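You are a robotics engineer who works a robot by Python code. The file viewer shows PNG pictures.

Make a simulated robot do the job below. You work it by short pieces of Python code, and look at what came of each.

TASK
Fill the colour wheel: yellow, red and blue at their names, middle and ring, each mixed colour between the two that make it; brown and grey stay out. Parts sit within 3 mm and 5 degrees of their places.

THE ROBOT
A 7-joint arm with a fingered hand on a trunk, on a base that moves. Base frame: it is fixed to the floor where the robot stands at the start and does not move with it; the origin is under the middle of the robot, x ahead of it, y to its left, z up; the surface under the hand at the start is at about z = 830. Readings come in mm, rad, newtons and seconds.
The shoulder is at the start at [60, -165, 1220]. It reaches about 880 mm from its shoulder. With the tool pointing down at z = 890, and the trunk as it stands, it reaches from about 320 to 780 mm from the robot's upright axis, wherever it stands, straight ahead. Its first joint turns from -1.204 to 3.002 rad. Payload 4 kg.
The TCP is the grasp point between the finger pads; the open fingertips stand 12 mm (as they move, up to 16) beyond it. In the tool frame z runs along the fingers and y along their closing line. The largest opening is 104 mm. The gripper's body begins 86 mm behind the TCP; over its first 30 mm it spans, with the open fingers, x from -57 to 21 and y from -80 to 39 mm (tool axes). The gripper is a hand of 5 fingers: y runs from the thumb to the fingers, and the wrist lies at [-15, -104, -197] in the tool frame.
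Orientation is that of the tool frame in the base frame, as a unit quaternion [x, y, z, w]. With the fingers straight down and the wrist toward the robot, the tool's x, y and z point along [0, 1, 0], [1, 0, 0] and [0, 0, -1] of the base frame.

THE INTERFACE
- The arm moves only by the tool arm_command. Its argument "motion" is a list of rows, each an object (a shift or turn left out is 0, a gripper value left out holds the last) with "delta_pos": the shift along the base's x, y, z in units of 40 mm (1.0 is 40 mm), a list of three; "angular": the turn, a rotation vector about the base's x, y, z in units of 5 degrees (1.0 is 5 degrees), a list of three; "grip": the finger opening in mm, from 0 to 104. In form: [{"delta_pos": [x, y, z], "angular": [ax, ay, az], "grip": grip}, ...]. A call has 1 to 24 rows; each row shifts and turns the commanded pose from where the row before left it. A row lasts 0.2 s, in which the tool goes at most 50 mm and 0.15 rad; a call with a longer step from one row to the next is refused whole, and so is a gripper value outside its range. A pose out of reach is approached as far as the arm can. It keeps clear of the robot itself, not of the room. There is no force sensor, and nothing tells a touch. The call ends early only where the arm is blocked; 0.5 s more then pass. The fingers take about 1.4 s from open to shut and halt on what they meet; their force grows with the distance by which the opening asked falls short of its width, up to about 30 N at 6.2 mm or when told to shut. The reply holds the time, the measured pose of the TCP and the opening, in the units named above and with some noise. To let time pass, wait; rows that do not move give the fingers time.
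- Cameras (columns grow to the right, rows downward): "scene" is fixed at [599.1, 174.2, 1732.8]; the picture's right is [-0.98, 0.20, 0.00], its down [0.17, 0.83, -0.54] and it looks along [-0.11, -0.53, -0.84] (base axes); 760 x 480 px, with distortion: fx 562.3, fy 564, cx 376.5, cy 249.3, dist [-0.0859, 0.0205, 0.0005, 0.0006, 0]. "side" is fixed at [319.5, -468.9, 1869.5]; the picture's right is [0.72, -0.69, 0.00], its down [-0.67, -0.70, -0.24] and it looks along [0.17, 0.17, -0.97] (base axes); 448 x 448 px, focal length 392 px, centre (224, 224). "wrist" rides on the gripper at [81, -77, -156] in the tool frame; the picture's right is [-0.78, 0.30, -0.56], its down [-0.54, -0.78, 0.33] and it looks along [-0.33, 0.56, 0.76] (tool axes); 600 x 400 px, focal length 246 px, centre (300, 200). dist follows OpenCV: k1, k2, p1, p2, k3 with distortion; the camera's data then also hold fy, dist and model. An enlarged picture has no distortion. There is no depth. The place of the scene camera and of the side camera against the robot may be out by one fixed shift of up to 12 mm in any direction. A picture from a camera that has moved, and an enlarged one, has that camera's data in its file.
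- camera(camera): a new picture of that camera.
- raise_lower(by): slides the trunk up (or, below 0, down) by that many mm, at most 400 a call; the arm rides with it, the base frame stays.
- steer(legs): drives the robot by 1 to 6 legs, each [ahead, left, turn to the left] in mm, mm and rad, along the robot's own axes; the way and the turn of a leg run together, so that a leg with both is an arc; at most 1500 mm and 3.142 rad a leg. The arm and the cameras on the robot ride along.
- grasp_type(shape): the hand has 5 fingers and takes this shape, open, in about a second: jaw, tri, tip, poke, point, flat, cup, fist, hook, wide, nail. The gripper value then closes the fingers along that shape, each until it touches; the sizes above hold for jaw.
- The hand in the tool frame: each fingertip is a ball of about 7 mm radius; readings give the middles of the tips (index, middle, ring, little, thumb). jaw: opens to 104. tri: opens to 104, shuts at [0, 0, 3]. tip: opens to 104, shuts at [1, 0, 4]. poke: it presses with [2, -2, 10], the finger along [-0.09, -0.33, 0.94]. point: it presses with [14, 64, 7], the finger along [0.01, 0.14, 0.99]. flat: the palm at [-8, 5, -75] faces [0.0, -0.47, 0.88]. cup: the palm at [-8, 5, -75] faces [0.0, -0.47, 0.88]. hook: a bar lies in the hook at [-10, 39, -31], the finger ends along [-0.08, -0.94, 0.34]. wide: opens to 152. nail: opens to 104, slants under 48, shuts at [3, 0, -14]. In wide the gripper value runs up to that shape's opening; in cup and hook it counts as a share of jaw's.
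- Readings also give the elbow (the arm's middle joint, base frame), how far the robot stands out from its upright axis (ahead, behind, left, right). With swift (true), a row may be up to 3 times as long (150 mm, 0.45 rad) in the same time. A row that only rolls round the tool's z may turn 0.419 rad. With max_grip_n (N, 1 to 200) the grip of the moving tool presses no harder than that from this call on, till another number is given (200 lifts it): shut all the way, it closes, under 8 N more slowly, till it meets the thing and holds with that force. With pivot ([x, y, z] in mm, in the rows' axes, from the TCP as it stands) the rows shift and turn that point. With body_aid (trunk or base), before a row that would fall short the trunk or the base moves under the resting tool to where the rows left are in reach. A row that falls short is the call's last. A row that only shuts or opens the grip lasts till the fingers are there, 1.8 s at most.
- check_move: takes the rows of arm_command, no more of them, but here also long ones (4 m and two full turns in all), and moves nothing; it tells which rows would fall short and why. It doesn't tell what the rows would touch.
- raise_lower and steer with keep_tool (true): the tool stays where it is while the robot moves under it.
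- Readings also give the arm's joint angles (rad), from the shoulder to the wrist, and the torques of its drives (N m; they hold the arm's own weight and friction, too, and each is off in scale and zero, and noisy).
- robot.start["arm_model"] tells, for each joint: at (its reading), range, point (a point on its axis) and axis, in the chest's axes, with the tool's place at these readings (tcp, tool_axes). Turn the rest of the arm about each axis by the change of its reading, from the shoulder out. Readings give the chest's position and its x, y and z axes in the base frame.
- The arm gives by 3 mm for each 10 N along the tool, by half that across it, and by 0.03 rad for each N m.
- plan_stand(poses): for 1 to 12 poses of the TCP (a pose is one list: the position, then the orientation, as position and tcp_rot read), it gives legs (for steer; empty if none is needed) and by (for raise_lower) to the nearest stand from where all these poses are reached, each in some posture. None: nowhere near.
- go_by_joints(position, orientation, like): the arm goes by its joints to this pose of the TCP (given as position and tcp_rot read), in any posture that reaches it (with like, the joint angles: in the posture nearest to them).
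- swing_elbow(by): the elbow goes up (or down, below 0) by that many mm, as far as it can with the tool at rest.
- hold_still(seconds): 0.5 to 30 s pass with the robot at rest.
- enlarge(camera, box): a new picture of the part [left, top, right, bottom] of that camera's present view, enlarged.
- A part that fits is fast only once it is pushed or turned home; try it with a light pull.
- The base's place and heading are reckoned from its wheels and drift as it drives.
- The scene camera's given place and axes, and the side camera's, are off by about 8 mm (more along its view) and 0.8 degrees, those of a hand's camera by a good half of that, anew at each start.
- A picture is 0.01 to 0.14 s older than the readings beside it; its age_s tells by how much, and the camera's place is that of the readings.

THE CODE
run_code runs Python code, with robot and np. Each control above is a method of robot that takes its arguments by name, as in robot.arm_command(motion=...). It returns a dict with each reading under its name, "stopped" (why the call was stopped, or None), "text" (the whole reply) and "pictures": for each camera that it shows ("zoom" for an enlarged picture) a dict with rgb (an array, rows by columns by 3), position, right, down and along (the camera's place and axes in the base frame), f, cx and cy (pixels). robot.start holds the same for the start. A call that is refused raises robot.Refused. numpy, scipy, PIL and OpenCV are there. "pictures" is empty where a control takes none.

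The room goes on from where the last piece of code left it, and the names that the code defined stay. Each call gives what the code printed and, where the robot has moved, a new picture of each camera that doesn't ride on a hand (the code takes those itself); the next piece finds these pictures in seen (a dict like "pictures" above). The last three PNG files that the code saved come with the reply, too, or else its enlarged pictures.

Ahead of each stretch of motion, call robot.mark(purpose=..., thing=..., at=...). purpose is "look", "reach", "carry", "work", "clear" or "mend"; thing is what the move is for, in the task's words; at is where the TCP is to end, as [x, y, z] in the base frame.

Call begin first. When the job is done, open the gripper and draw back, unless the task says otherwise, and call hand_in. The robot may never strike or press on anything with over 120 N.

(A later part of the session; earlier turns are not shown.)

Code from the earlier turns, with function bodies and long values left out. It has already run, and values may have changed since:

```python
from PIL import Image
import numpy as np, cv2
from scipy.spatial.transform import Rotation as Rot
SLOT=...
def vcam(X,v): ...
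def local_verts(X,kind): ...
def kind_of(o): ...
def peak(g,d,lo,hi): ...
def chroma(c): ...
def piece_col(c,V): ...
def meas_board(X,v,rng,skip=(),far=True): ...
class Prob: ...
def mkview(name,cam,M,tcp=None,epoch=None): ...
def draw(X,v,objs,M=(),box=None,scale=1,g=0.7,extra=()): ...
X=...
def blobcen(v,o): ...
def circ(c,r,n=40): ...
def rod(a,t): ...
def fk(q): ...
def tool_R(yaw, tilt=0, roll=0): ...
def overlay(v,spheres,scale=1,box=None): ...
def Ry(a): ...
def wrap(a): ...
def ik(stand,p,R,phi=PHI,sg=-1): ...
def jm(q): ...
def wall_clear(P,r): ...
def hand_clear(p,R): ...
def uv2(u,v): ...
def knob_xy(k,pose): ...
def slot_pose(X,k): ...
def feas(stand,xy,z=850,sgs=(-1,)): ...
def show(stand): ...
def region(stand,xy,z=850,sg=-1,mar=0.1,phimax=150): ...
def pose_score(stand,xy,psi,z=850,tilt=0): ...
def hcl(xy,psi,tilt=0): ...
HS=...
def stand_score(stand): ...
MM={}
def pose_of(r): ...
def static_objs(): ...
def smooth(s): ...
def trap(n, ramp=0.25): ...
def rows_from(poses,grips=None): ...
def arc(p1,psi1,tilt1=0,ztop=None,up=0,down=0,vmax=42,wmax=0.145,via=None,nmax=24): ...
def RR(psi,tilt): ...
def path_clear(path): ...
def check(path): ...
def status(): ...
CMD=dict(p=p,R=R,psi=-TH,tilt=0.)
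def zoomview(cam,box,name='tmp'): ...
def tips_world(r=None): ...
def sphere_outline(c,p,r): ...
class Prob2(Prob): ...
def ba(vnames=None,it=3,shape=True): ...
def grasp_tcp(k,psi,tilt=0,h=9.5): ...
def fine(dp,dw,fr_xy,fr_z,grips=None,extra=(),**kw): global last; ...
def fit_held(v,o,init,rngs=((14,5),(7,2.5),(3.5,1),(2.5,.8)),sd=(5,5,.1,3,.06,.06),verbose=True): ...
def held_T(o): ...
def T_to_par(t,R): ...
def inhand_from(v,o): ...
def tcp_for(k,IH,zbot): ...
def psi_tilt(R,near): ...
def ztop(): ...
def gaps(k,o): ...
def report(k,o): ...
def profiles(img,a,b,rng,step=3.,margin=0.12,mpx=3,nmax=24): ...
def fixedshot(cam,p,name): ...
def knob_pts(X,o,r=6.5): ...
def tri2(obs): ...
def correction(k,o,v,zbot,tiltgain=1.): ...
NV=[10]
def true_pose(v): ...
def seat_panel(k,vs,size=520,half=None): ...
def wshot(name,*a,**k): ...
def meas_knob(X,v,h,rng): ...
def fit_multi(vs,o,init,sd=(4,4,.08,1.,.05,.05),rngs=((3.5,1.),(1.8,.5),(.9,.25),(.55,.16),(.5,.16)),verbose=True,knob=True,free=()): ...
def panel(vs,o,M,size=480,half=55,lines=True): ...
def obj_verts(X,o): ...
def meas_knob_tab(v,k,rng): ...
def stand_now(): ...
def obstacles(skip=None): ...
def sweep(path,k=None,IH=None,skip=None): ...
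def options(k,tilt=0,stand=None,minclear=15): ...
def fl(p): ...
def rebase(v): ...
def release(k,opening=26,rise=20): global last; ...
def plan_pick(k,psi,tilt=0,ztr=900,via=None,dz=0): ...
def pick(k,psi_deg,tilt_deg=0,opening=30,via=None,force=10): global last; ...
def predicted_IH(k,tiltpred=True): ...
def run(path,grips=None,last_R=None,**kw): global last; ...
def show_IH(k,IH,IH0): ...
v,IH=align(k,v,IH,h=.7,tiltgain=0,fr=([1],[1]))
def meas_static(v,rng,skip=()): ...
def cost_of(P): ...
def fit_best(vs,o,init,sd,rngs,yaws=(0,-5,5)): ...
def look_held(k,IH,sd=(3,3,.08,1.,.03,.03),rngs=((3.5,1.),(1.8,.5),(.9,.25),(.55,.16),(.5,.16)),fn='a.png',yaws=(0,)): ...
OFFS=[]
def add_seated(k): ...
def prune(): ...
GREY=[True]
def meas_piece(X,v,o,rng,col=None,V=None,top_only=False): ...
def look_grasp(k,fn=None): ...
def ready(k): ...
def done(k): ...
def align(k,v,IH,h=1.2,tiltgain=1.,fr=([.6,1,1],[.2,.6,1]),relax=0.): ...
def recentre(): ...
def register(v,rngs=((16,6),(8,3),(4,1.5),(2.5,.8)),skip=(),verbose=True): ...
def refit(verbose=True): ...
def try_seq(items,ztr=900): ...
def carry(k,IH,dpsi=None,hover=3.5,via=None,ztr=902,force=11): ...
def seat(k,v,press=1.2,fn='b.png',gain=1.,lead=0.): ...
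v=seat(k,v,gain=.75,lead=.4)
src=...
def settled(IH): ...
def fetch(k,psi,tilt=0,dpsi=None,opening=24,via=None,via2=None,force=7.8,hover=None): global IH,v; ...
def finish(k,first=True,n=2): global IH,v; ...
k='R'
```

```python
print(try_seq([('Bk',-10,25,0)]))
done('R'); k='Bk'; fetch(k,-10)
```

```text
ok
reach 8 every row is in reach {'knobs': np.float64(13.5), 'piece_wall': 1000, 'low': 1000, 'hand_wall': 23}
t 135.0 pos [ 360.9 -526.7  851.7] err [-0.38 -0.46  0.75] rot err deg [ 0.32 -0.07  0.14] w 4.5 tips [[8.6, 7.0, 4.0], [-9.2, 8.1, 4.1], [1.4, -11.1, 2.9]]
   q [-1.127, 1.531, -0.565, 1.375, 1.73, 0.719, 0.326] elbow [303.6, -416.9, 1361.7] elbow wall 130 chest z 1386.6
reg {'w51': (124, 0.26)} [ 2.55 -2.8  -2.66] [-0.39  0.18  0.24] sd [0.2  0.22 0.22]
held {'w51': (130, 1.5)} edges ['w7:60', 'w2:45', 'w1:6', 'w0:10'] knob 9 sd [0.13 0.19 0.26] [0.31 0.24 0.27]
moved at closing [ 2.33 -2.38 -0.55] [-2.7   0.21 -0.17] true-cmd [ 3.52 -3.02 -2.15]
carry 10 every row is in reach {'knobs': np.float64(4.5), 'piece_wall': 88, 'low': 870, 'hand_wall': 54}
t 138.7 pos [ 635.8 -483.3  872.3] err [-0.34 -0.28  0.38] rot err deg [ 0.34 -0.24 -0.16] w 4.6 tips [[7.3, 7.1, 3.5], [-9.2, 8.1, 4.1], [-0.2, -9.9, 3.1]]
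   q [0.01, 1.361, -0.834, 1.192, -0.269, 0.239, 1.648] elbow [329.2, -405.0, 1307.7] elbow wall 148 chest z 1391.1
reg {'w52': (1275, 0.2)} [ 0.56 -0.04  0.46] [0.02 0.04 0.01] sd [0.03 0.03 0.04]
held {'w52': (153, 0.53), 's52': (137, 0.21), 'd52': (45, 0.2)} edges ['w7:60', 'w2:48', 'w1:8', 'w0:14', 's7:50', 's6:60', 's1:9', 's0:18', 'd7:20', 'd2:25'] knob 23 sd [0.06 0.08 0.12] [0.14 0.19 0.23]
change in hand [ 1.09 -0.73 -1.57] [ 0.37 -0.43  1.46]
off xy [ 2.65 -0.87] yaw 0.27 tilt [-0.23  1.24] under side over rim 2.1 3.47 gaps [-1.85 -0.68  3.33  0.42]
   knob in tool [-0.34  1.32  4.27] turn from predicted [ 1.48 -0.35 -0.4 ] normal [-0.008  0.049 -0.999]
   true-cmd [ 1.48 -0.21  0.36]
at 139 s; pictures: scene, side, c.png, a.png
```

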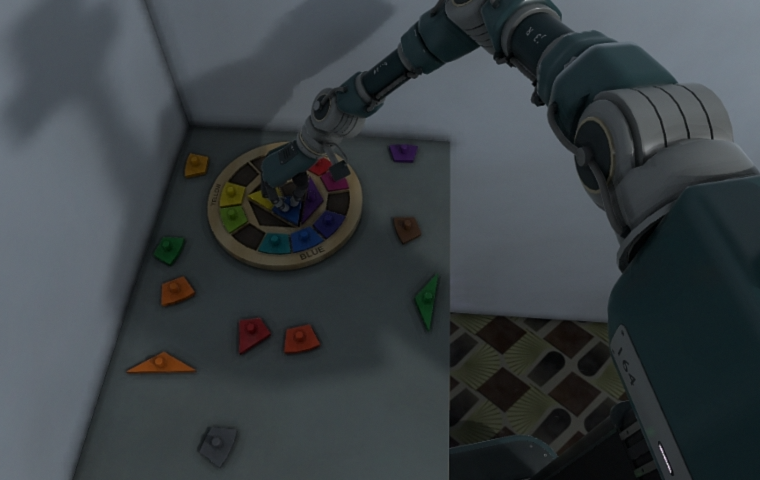

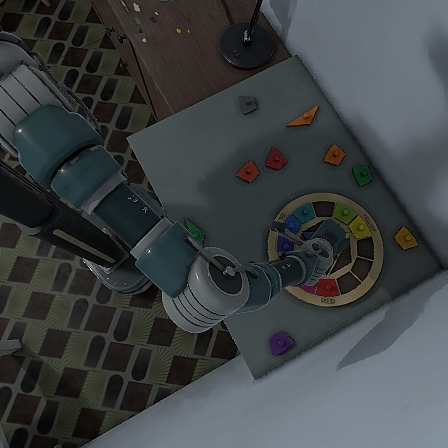

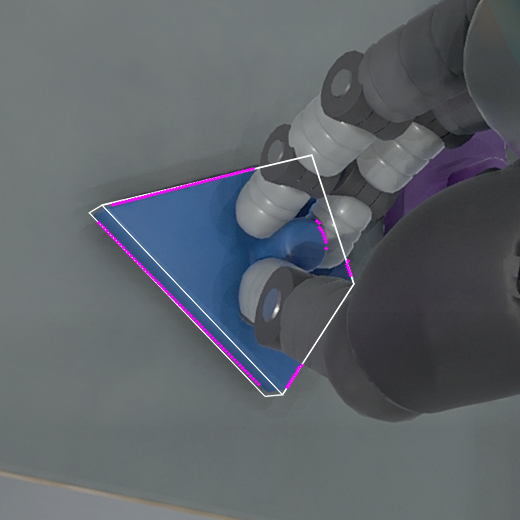

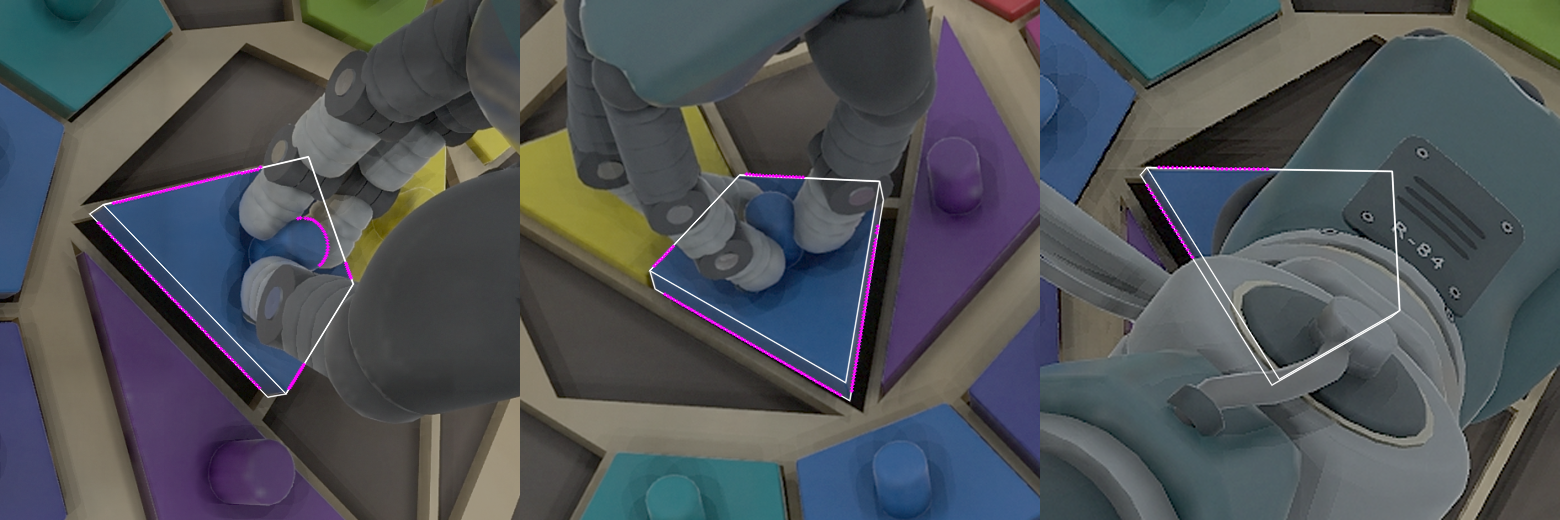

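```python
MM.pop('w51'); OFFS.pop(0)
_reg=register
def register(v,rngs=((16,6),(8,3),(4,1.5),(2.5,.8)),skip=(),verbose=True):
    P=_reg(v,rngs,skip,verbose); key='v_'+v['name']
    if sum(len(m[4]) for m in MM[v['name']])<260 and np.linalg.norm(X[key][:3])>2.2 and not GREY[0]:
        print('   few landmarks: the readings are used'); X[key]=np.zeros(6); MM.pop(v['name'])
    return P
finish(k); status()
```

```text
correct [-2.77  0.73 -1.42] [ 0.23 -1.25 -0.27]
reg {'w53': (1238, 0.19)} [-1.24 -0.77  0.75] [0.03 0.1  0.05] sd [0.03 0.03 0.04]
held {'w53': (152, 0.5), 's53': (135, 0.19), 'd53': (50, 0.17)} edges ['w7:60', 'w2:48', 'w1:8', 'w0:14', 's7:47', 's6:60', 's1:10', 's0:18', 'd7:23', 'd2:27'] knob 22 sd [0.06 0.08 0.12] [0.13 0.18 0.23]
change in hand [ 0.09 -0.06 -0.17] [ 0.13  0.13 -0.1 ]
off xy [-0.77 -0.91] yaw 0.4 tilt [0.07 0.37] under side over rim 1.27 1.63 gaps [ 0.52  1.69 -0.05 -0.53]
   true-cmd [ 0.44 -0.97  0.61]
seat [ 0.64  0.77 -7.4 ] [-0.    0.   -0.43]
reg {'w54': (1215, 0.19)} [-0.9  -0.07 -0.52] [-0.06 -0.05  0.07] sd [0.02 0.02 0.04]
under side now about -4.49 (floor -4.75)
t 140.5 pos [ 634.8 -481.7  865.1] err [ 0.79 -0.18  1.99] rot err deg [0.06 0.27 0.06] w 4.6 tips [[7.3, 7.1, 3.5], [-8.9, 9.3, 4.3], [-0.2, -10.3, 2.7]]
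   q [-0.051, 1.337, -0.77, 1.185, -0.22, 0.23, 1.58] elbow [325.7, -405.8, 1298.0] elbow wall 147 chest z 1392.5
at 141 s; pictures: scene, side, a.png, b.png
```

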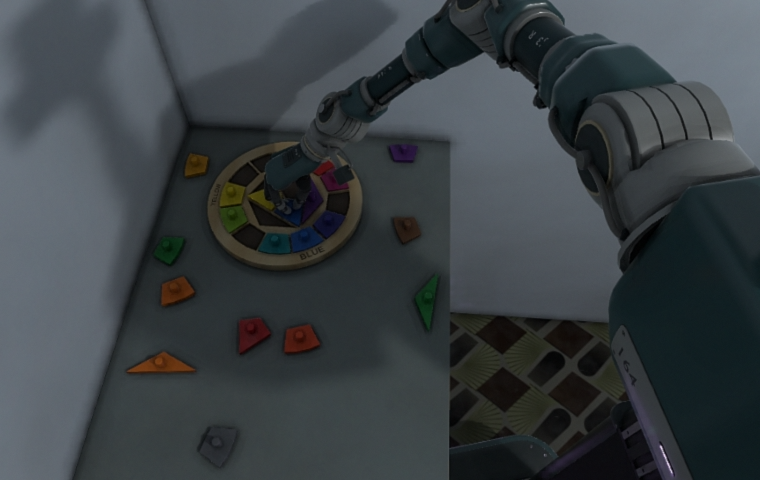

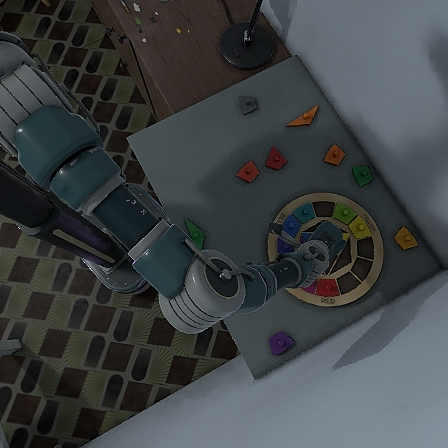

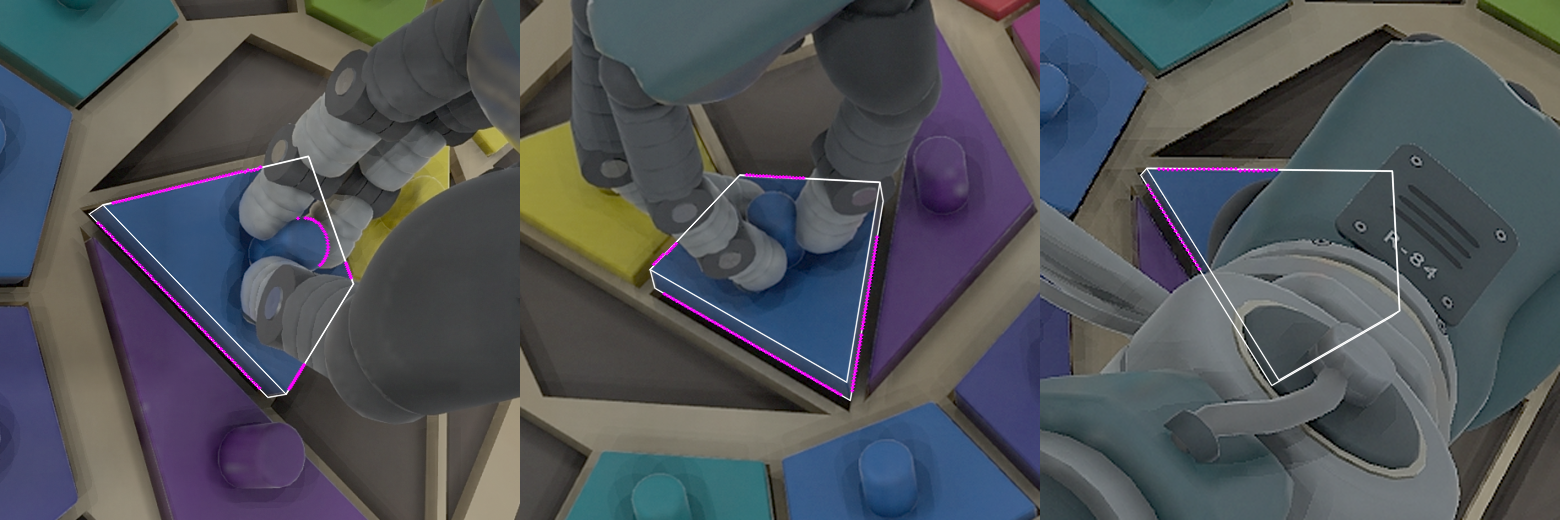

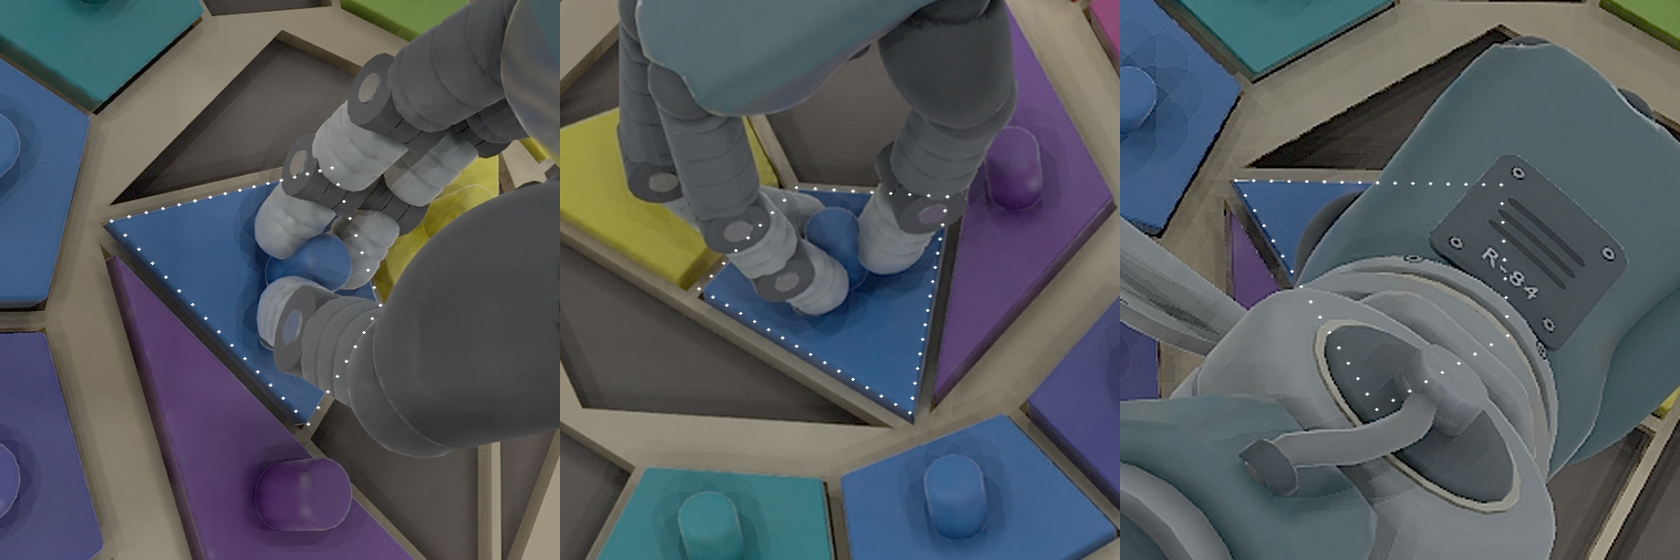

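```python
pT,RT=true_pose(v)
vs=zoomview('scene',[240,80,400,230],'hs'); vd=zoomview('side',[255,205,365,295],'hd')
def grid_overlay(v_,x_plane,sc):
    c=vcam(X,v_); ex=[]
    for y in range(-60,61,20): ex.append(pT+np.array([[x_plane,y,-130],[x_plane,y,10.]])@RT.T)
    for z_ in range(-120,1,40): ex.append(pT+np.array([[x_plane,-60,z_],[x_plane,60.,z_]])@RT.T)
    return ex
c=vcam(X,vs); Image.fromarray(draw(X,vs,[],scale=2.2,g=.55,box=[130,0,640,479],extra=[sphere_outline(c,pT+RT@h[:3],h[3]) for h in HS])).save('a.png')
c=vcam(X,vd); Image.fromarray(draw(X,vd,[],scale=2.4,g=.55,extra=[sphere_outline(c,pT+RT@h[:3],h[3]) for h in HS])).save('b.png')
vw=zoomview('wrist',[250,120,490,330],'w54'); c=vcam(X,vw)
Image.fromarray(draw(X,vw,[],scale=2,g=.55,extra=[sphere_outline(c,pT+RT@h[:3],h[3]) for h in HS[:11]])).save('c.png')
```

```text
at 141 s; pictures: a.png, b.png, c.png
```

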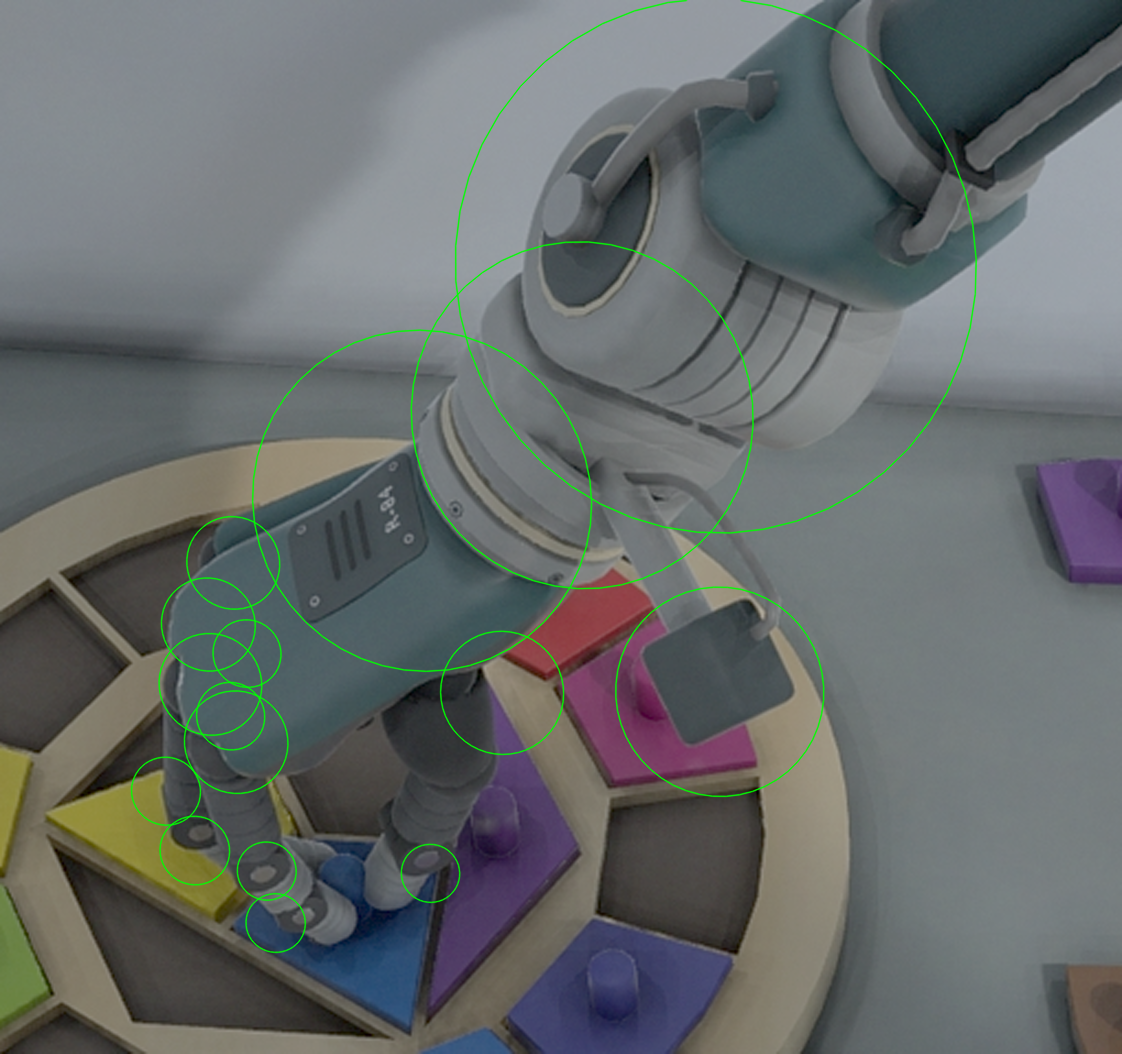

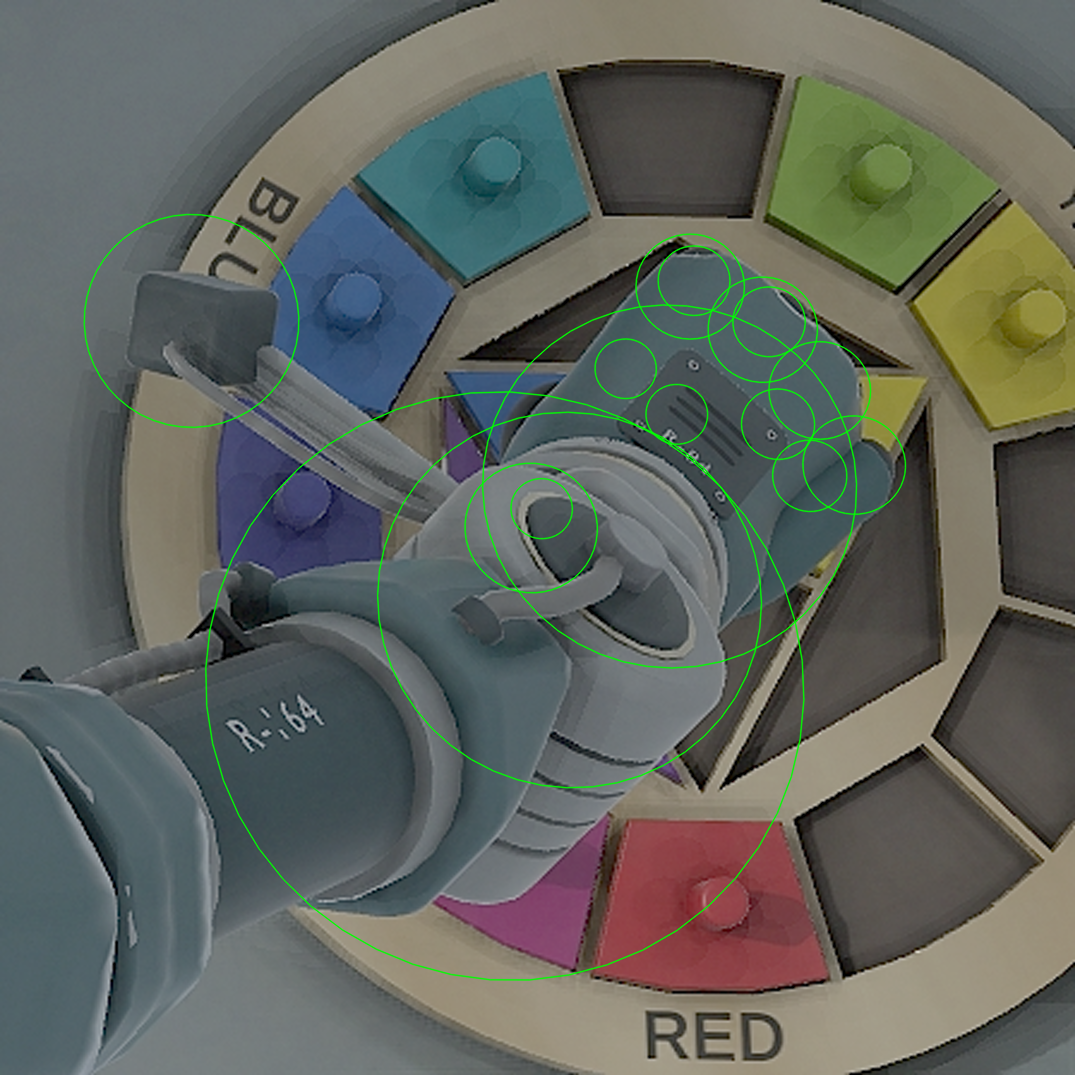

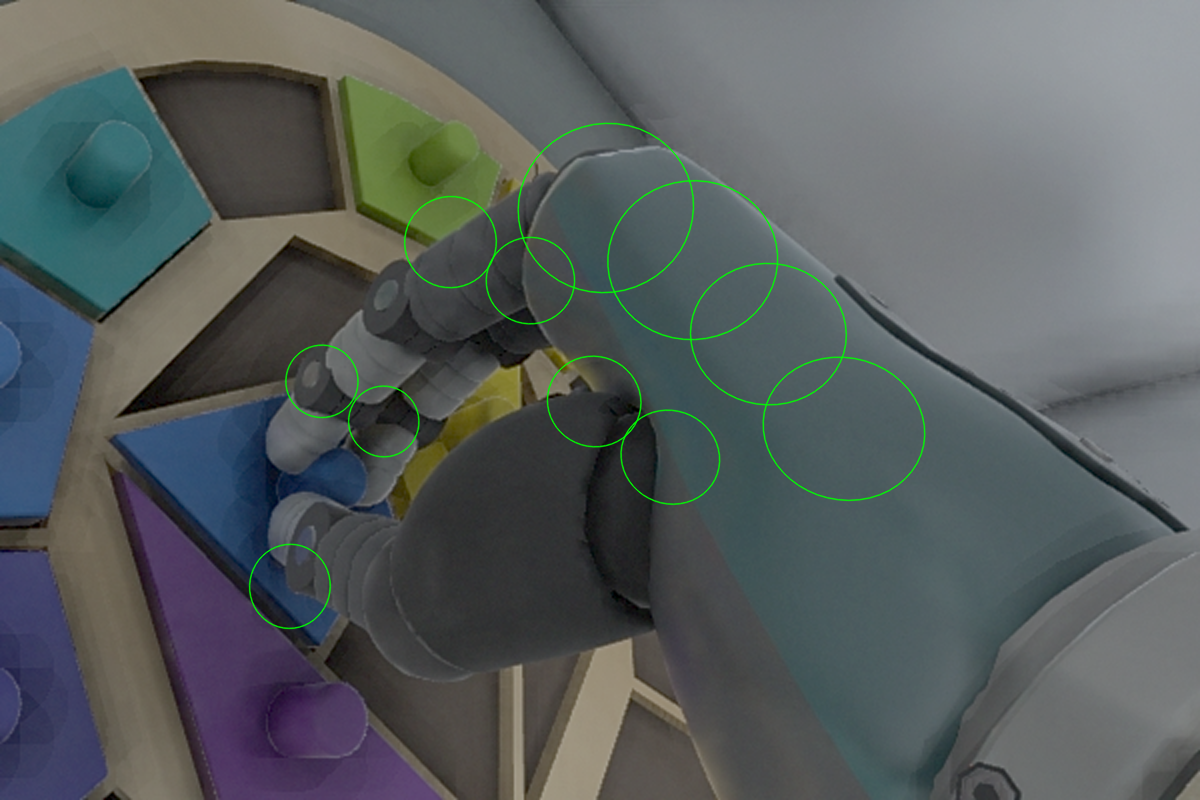

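```python
HS=np.array([[9,19,3,8],[-9,19,3,8],[0,-19,3,8],[11,27,-8,8],[-9,30,-10,8],[12,30,-31,9.5],[-9,41,-33,9.5],[12,24,-80,12.5],[-8,29,-80,12.5],[-28,27,-80,12],[-46,17,-82,12],[-28,25,-42,9],[-42,18,-50,9],[0,-35,-65,16],[-15,-30,-125,38],[-15,-71,-153,42],[-15,-104.4,-197,62],[88,-85,-167,22]],float)
for k_,ps in(('V',range(-155,-104,10)),('G',range(-65,-14,10)),('YO',range(-65,-14,10))):
    print(k_,[(p,round(hand_clear(grasp_tcp(k_,np.radians(p)),RR(np.radians(p),0)))) for p in ps])
for seq in([('Gt',-20,67,0)],[('Gt',-20,67,0),('Rk',100,-191,0)],[('Gt',-20,67,0),('RO',110,-197,0)],[('V',-135,-92,0)],[('V',-125,-92,0)],[('V',225,-92,0)],[('RO',110,163,0),('V',225,-92,0)],[('Rk',100,169,0),('V',225,-92,0)],[('Rk',100,-191,0),('V',-130,-92,0)]):
    try: print(seq,try_seq(seq))
    except Exception as e: print(seq,str(e)[:100])
```

```text
V [(-155, -14), (-145, 7), (-135, 13), (-125, 11), (-115, 9), (-105, 5)]
G [(-65, -16), (-55, 4), (-45, 11), (-35, 9), (-25, 7), (-15, 3)]
YO [(-65, -17), (-55, 3), (-45, 10), (-35, 8), (-25, 6), (-15, 2)]
[('Gt', -20, 67, 0)] ok
[('Gt', -20, 67, 0), ('Rk', 100, -191, 0)] ok
[('Gt', -20, 67, 0), ('RO', 110, -197, 0)] ok
[('V', -135, -92, 0)] ok
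[('V', -125, -92, 0)] (6) would fall short: row 5 (row 5: joint 6, 7 at its end (1 is at the shoulder); short by 32.0 mm and 0.279 rad; another po
[('V', 225, -92, 0)] (7) would fall short: row 2, 3 (row 2: joint 4 at its end (1 is at the shoulder); short by 87.0 mm and 1.152 rad; another po
[('RO', 110, 163, 0), ('V', 225, -92, 0)] ok
[('Rk', 100, 169, 0), ('V', 225, -92, 0)] ok
[('Rk', 100, -191, 0), ('V', -130, -92, 0)] (11) would fall short: row 10, 11 (row 10: joint 3, 7 at its end (1 is at the shoulder); short by 33.0 mm and 0.279 rad; anot
at 141 s; pictures: scene, side
```

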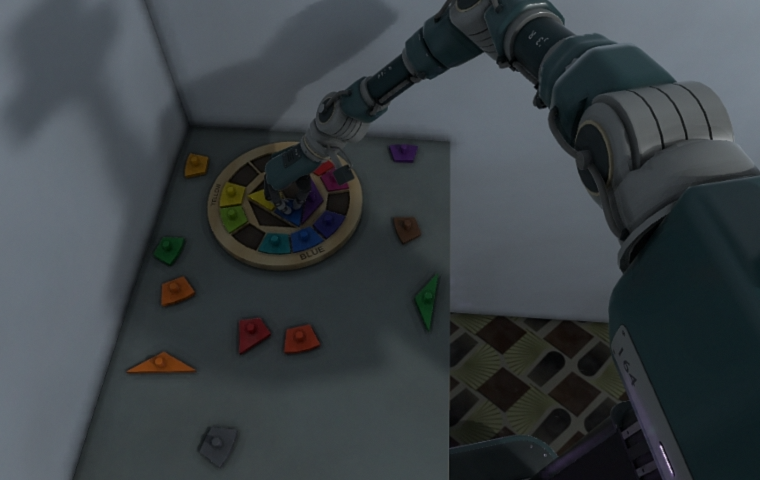

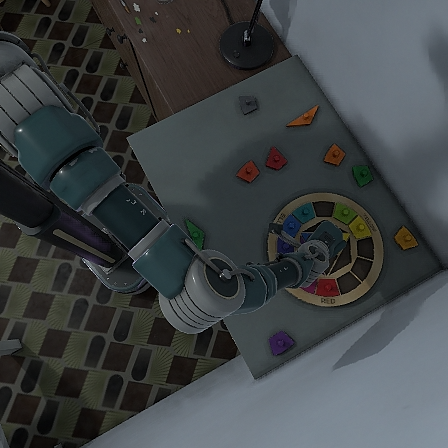

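```python
done('Bk'); k='Gt'; fetch(k,-22)
```

```text
reach 10 every row is in reach {'knobs': np.float64(12.1), 'piece_wall': 1000, 'low': 1000, 'hand_wall': 121}
t 148.3 pos [ 416.2 -248.6  851.4] err [-0.83  0.33  0.45] rot err deg [ 0.05 -0.36  0.12] w 2.4 tips [[9.5, 7.3, 3.8], [-8.5, 8.7, 4.3], [-0.5, -9.9, 2.7]]
   q [-1.037, 0.314, 0.195, 2.098, -0.271, -0.648, 1.075] elbow [47.7, -183.9, 1212.1] elbow wall 287 chest z 1393.1
reg {'w55': (344, 0.23)} [-0.92 -0.61 -0.34] [-0.2   0.03 -0.15] sd [0.34 0.48 0.37]
held {'w55': (105, 0.65)} edges ['w1:7', 'w3:33', 'w2:54'] knob 11 sd [0.11 0.2  0.26] [0.17 0.25 0.27]
moved at closing [-0.21  0.22 -0.4 ] [-1.64  0.1  -0.07] true-cmd [-0.14  0.24 -0.13]
carry 13 every row is in reach {'knobs': np.float64(10.9), 'piece_wall': 179, 'low': 868, 'hand_wall': 96}
t 152.9 pos [ 678.9 -474.6  875.6] err [-1.39 -0.25 -0.18] rot err deg [-0.1  -0.03  0.04] w 0.4 tips [[9.5, 7.3, 3.8], [-8.0, 10.3, 5.0], [0.9, -9.0, 2.7]]
   q [0.332, 1.148, -0.827, 0.778, -0.688, 0.829, 1.468] elbow [380.8, -383.7, 1252.7] elbow wall 182 chest z 1393.5
reg {'w56': (1318, 0.26)} [0.83 0.09 0.84] [ 0.03 -0.11  0.  ] sd [0.03 0.03 0.04]
held {'w56': (111, 0.24), 's56': (96, 0.34), 'd56': (69, 0.34)} edges ['w1:5', 'w3:30', 'w2:53', 's1:9', 's0:27', 's5:60', 'd3:26', 'd2:43'] knob 23 sd [0.07 0.08 0.09] [0.09 0.27 0.25]
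change in hand [ 1.24 -0.19 -1.19] [-6.75  0.1   0.83]
off xy [ 0.21 -0.36] yaw -6.65 tilt [-0.01  0.83] under side over rim 3.48 4.55 gaps [-0.63 -5.6  -6.33]
   knob in tool [-0.72  2.34  5.78] turn from predicted [0.72 0.28 6.75] normal [-0.016  0.042 -0.999]
   true-cmd [-1.03 -0.13 -0.93]
at 153 s; pictures: scene, side, c.png, a.png
```

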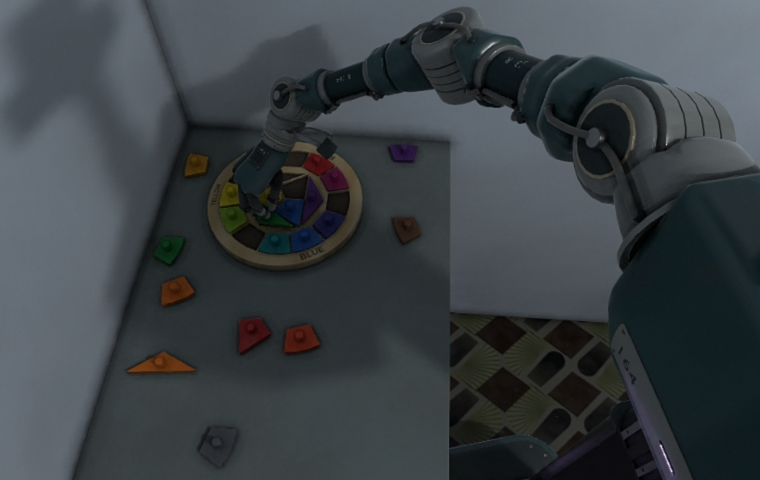

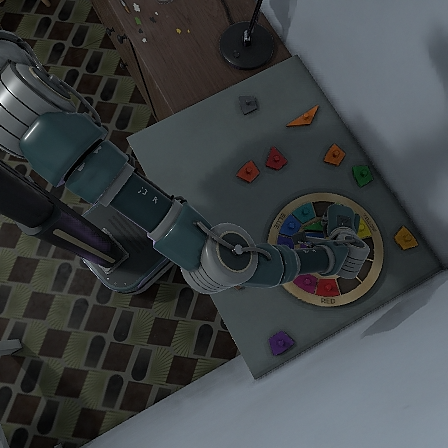

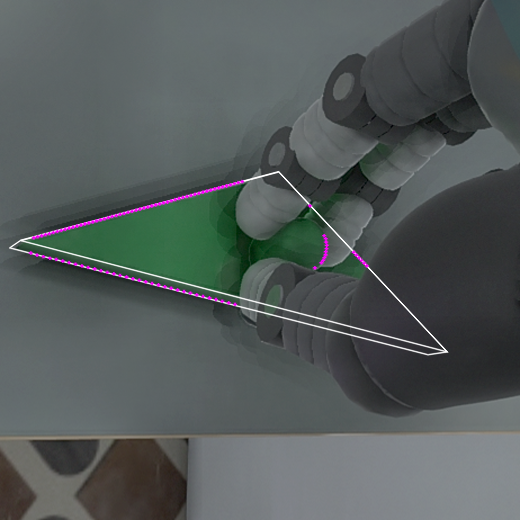

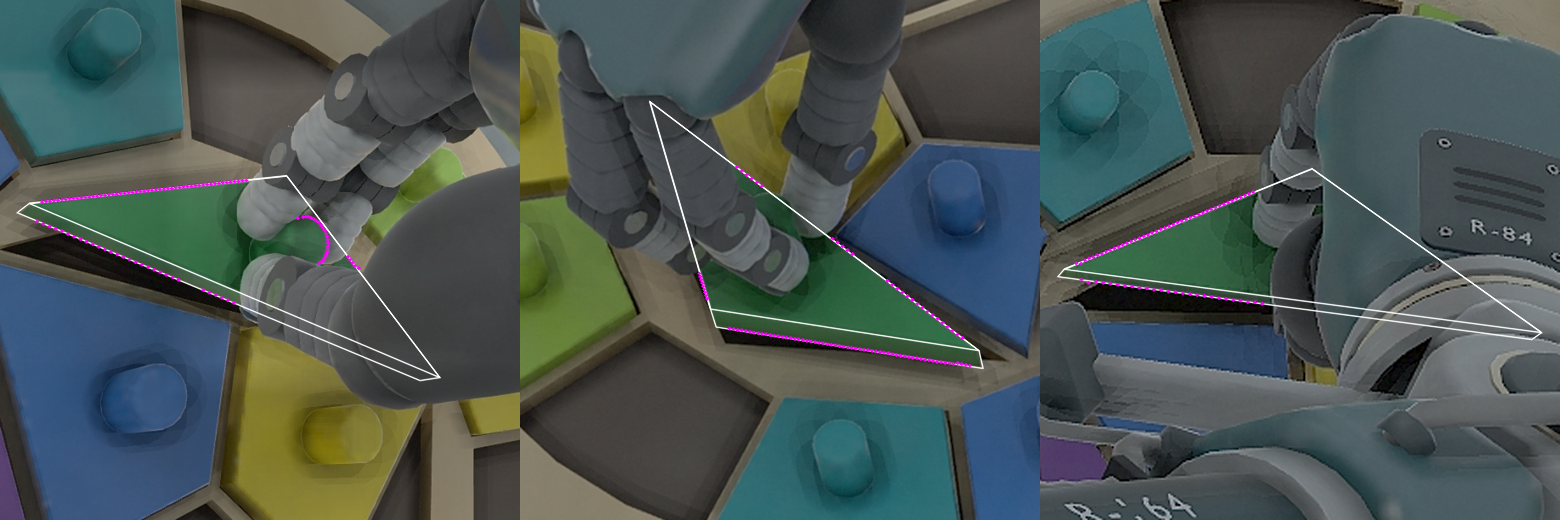

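```python
I0=IH
v,IH=align(k,v,IH,h=1.6,relax=.3,fr=([.6,1,1,1],[0,0,.5,1]))
creep=-np.degrees(Rot.from_matrix(IH[1]@I0[1].T).as_rotvec()[2]); print(creep)
if gaps(k,'h_'+k).min()>-0.6 and obj_verts(X,'h_'+k)[:,2].min()>ztop()+.1 or ready(k): v=seat(k,v,gain=.85,lead=.25*creep)
```

```text
correct [-0.76  0.02 -2.59] [ 0.06 -0.83  6.65]
reg {'w57': (1184, 0.22)} [ 1.22 -0.25 -0.65] [ 0.07 -0.08 -0.02] sd [0.03 0.03 0.04]
held {'w57': (91, 0.31), 's57': (106, 0.18), 'd57': (71, 0.36)} edges ['w1:4', 'w3:12', 'w2:53', 's0:28', 's5:60', 's4:18', 'd3:27', 'd2:44'] knob 22 sd [0.06 0.09 0.08] [0.09 0.27 0.21]
change in hand [-0.18  0.32 -0.04] [-0.48  0.83  0.42]
off xy [0.13 0.48] yaw -0.69 tilt [1.27 0.77] under side over rim 0.09 3.11 gaps [ 0.29 -0.51  0.38]
   true-cmd [-0.27 -0.09 -0.53]
-0.5195088641313637
at 154 s; pictures: scene, side, a.png
```

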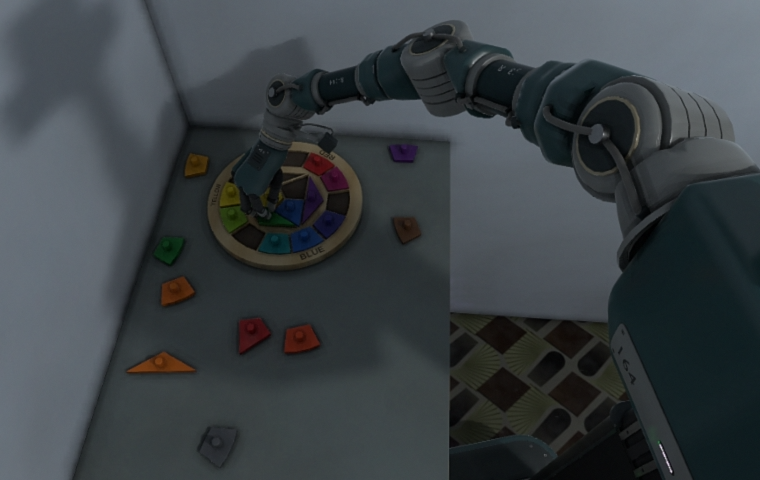

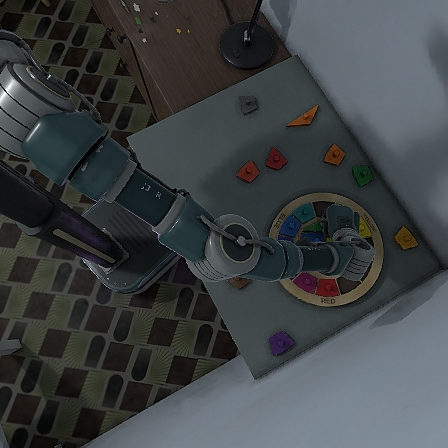

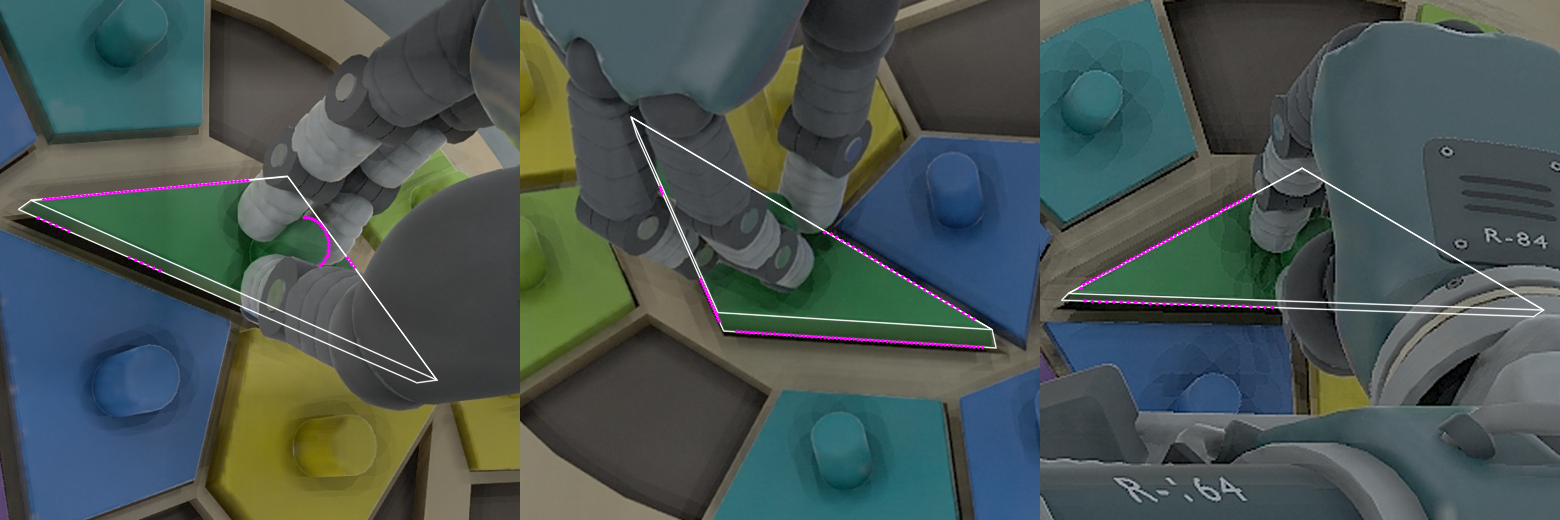

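```python
v=seat(k,v,gain=.9,lead=-.1); status()
```

```text
seat [-0.1  -0.46 -7.58] [ 0.01 -0.02  0.79]
reg {'w58': (1175, 0.18)} [-0.02  0.03  1.04] [-0.    0.05 -0.02] sd [0.03 0.03 0.04]
under side now about -5.3 (floor -4.75)
t 155.2 pos [ 679.9 -475.8  865.9] err [ 0.47 -1.01  0.3 ] rot err deg [ 0.25 -0.16  0.04] w 2.0 tips [[9.5, 7.3, 3.8], [-10.4, 8.8, 4.4], [-0.3, -10.1, 3.6]]
   q [0.429, 1.052, -0.831, 0.569, -0.73, 1.012, 1.297] elbow [401.6, -365.6, 1232.3] elbow wall 205 chest z 1394.7
at 155 s; pictures: scene, side, b.png
```

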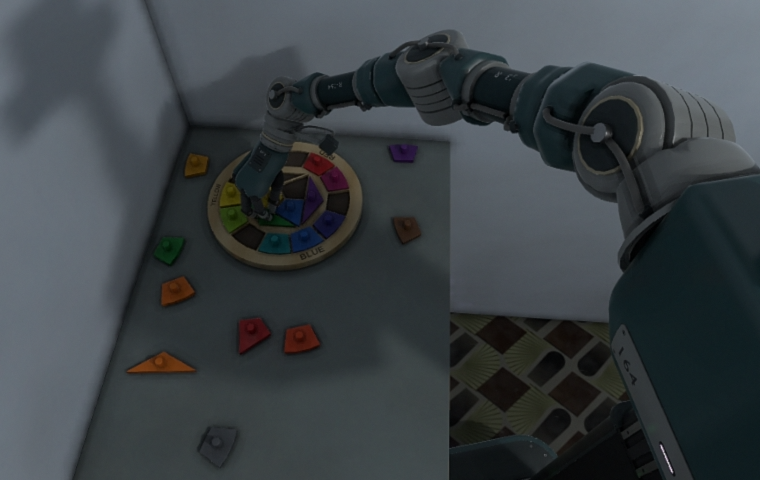

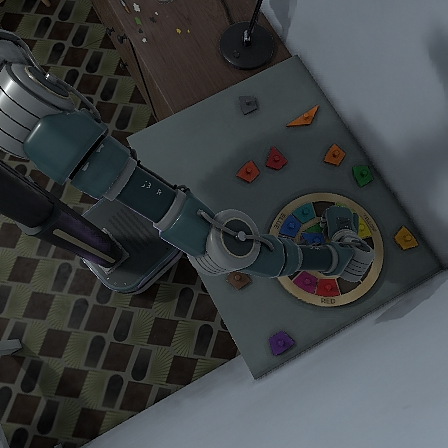

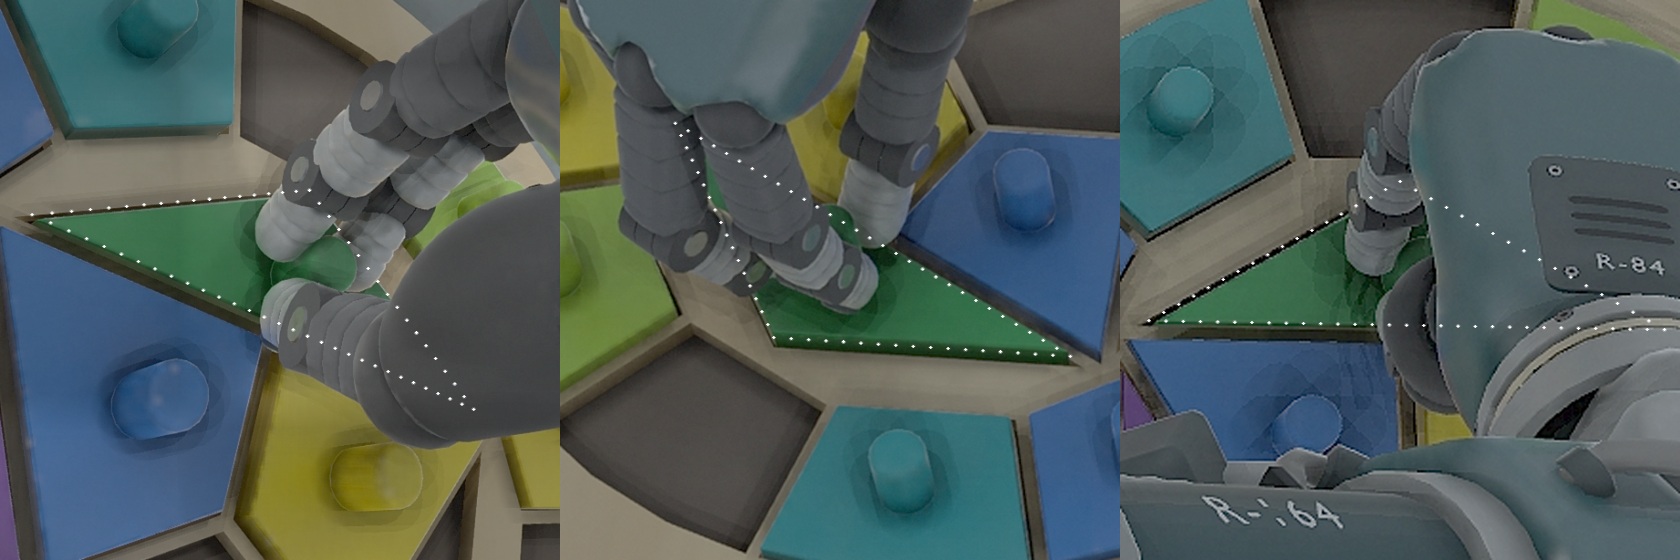

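```python
def fetch(k,psi,tilt=0,dpsi=None,opening=22,via=None,via2=None,force=10,hover=None):
    global v,IH
    if not pick(k,psi,tilt,opening,via,force): return False
    v,IH0=look_grasp(k,'c.png'); IH0=settled(IH0); OFFS.append(true_pose(v)[0]-CMD['p'])
    if not carry(k,IH0,dpsi,via=via2,hover=hover or (8 if SLOT[k][0]=='T' else 5),force=force,ztr=904): IH=IH0; return False
    v,IH=look_held(k,IH0,yaws=(0,-4,4)); show_IH(k,IH,IH0); print('   true-cmd',OFFS[-1].round(2)); return True
for seq in([('RO',115,163,0),('V',225,-92,0)],[('RO',115,163,0),('V',225,-92,0),('Rk',100,-191,0)]):
    try: print(try_seq(seq))
    except Exception as e: print(e)
done('Gt'); k='RO'; fetch(k,115,dpsi=163)
```

```text
ok
ok
reach 11 every row is in reach {'knobs': np.float64(13.0), 'piece_wall': 1000, 'low': 1000, 'hand_wall': 88}
t 161.2 pos [ 648.9 -218.1  851.4] err [-0.79 -0.48  0.45] rot err deg [-0.02  0.23  0.06] w 6.7 tips [[8.8, 7.8, 4.3], [-9.1, 8.0, 2.8], [0.1, -12.2, 1.3]]
   q [0.473, 1.011, -1.018, 1.285, -1.251, 1.114, 1.265] elbow [415.5, -356.3, 1222.0] elbow wall 218 chest z 1392.4
reg {'w59': (223, 0.24)} [ 0.9   0.1  -0.28] [ 0.03 -0.06  0.03] sd [0.22 0.16 0.36]
held {'w59': (139, 0.12)} edges ['w1:4', 'w6:49', 'w11:52', 'w4:21', 'w3:3', 'w2:8'] knob 2 sd [0.1  0.11 0.2 ] [0.21 0.23 0.26]
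moved at closing [ 0.42 -0.82 -0.08] [ 1.01 -0.08 -0.01] true-cmd [0.02 0.16 0.4 ]
carry 24 every row is in reach {'knobs': np.float64(13.4), 'piece_wall': 76, 'low': 879, 'hand_wall': 47}
t 166.6 pos [ 615.1 -613.6  874.2] err [-1.52  0.09 -0.78] rot err deg [ 0.1  -0.2   0.09] w 6.1 tips [[10.4, 8.3, 4.4], [-9.1, 8.0, 2.8], [1.1, -10.1, 1.9]]
   q [0.686, 1.215, -1.463, 0.937, -2.257, 0.867, -1.18] elbow [405.1, -388.9, 1289.9] elbow wall 184 chest z 1393.0
reg {'w60': (513, 0.15)} [ 0.1   1.12 -0.46] [ 0.06 -0.07  0.03] sd [0.04 0.05 0.07]
held {'w60': (180, 0.42), 's60': (131, 0.85), 'd60': (20, 0.19)} edges ['w6:60', 'w11:60', 'w4:28', 'w2:9', 'w1:4', 's7:35', 's6:41', 's5:32', 's4:4', 's2:19', 'd7:20'] knob 19 sd [0.06 0.07 0.1 ] [0.2  0.2  0.25]
change in hand [ 0.28 -1.46  0.44] [-1.6   0.33 -0.39]
off xy [-0.34 -0.73] yaw -1.4 tilt [ 0.32 -0.49] under side over rim 4.17 4.82 gaps [ 0.2   0.08 -0.37 -0.75  0.63  0.99]
   knob in tool [0.49 1.81 4.32] turn from predicted [0.39 0.3  1.61] normal [-0.009  0.033 -0.999]
   true-cmd [-0.66  0.73 -0.93]
at 167 s; pictures: scene, side, c.png, a.png
```

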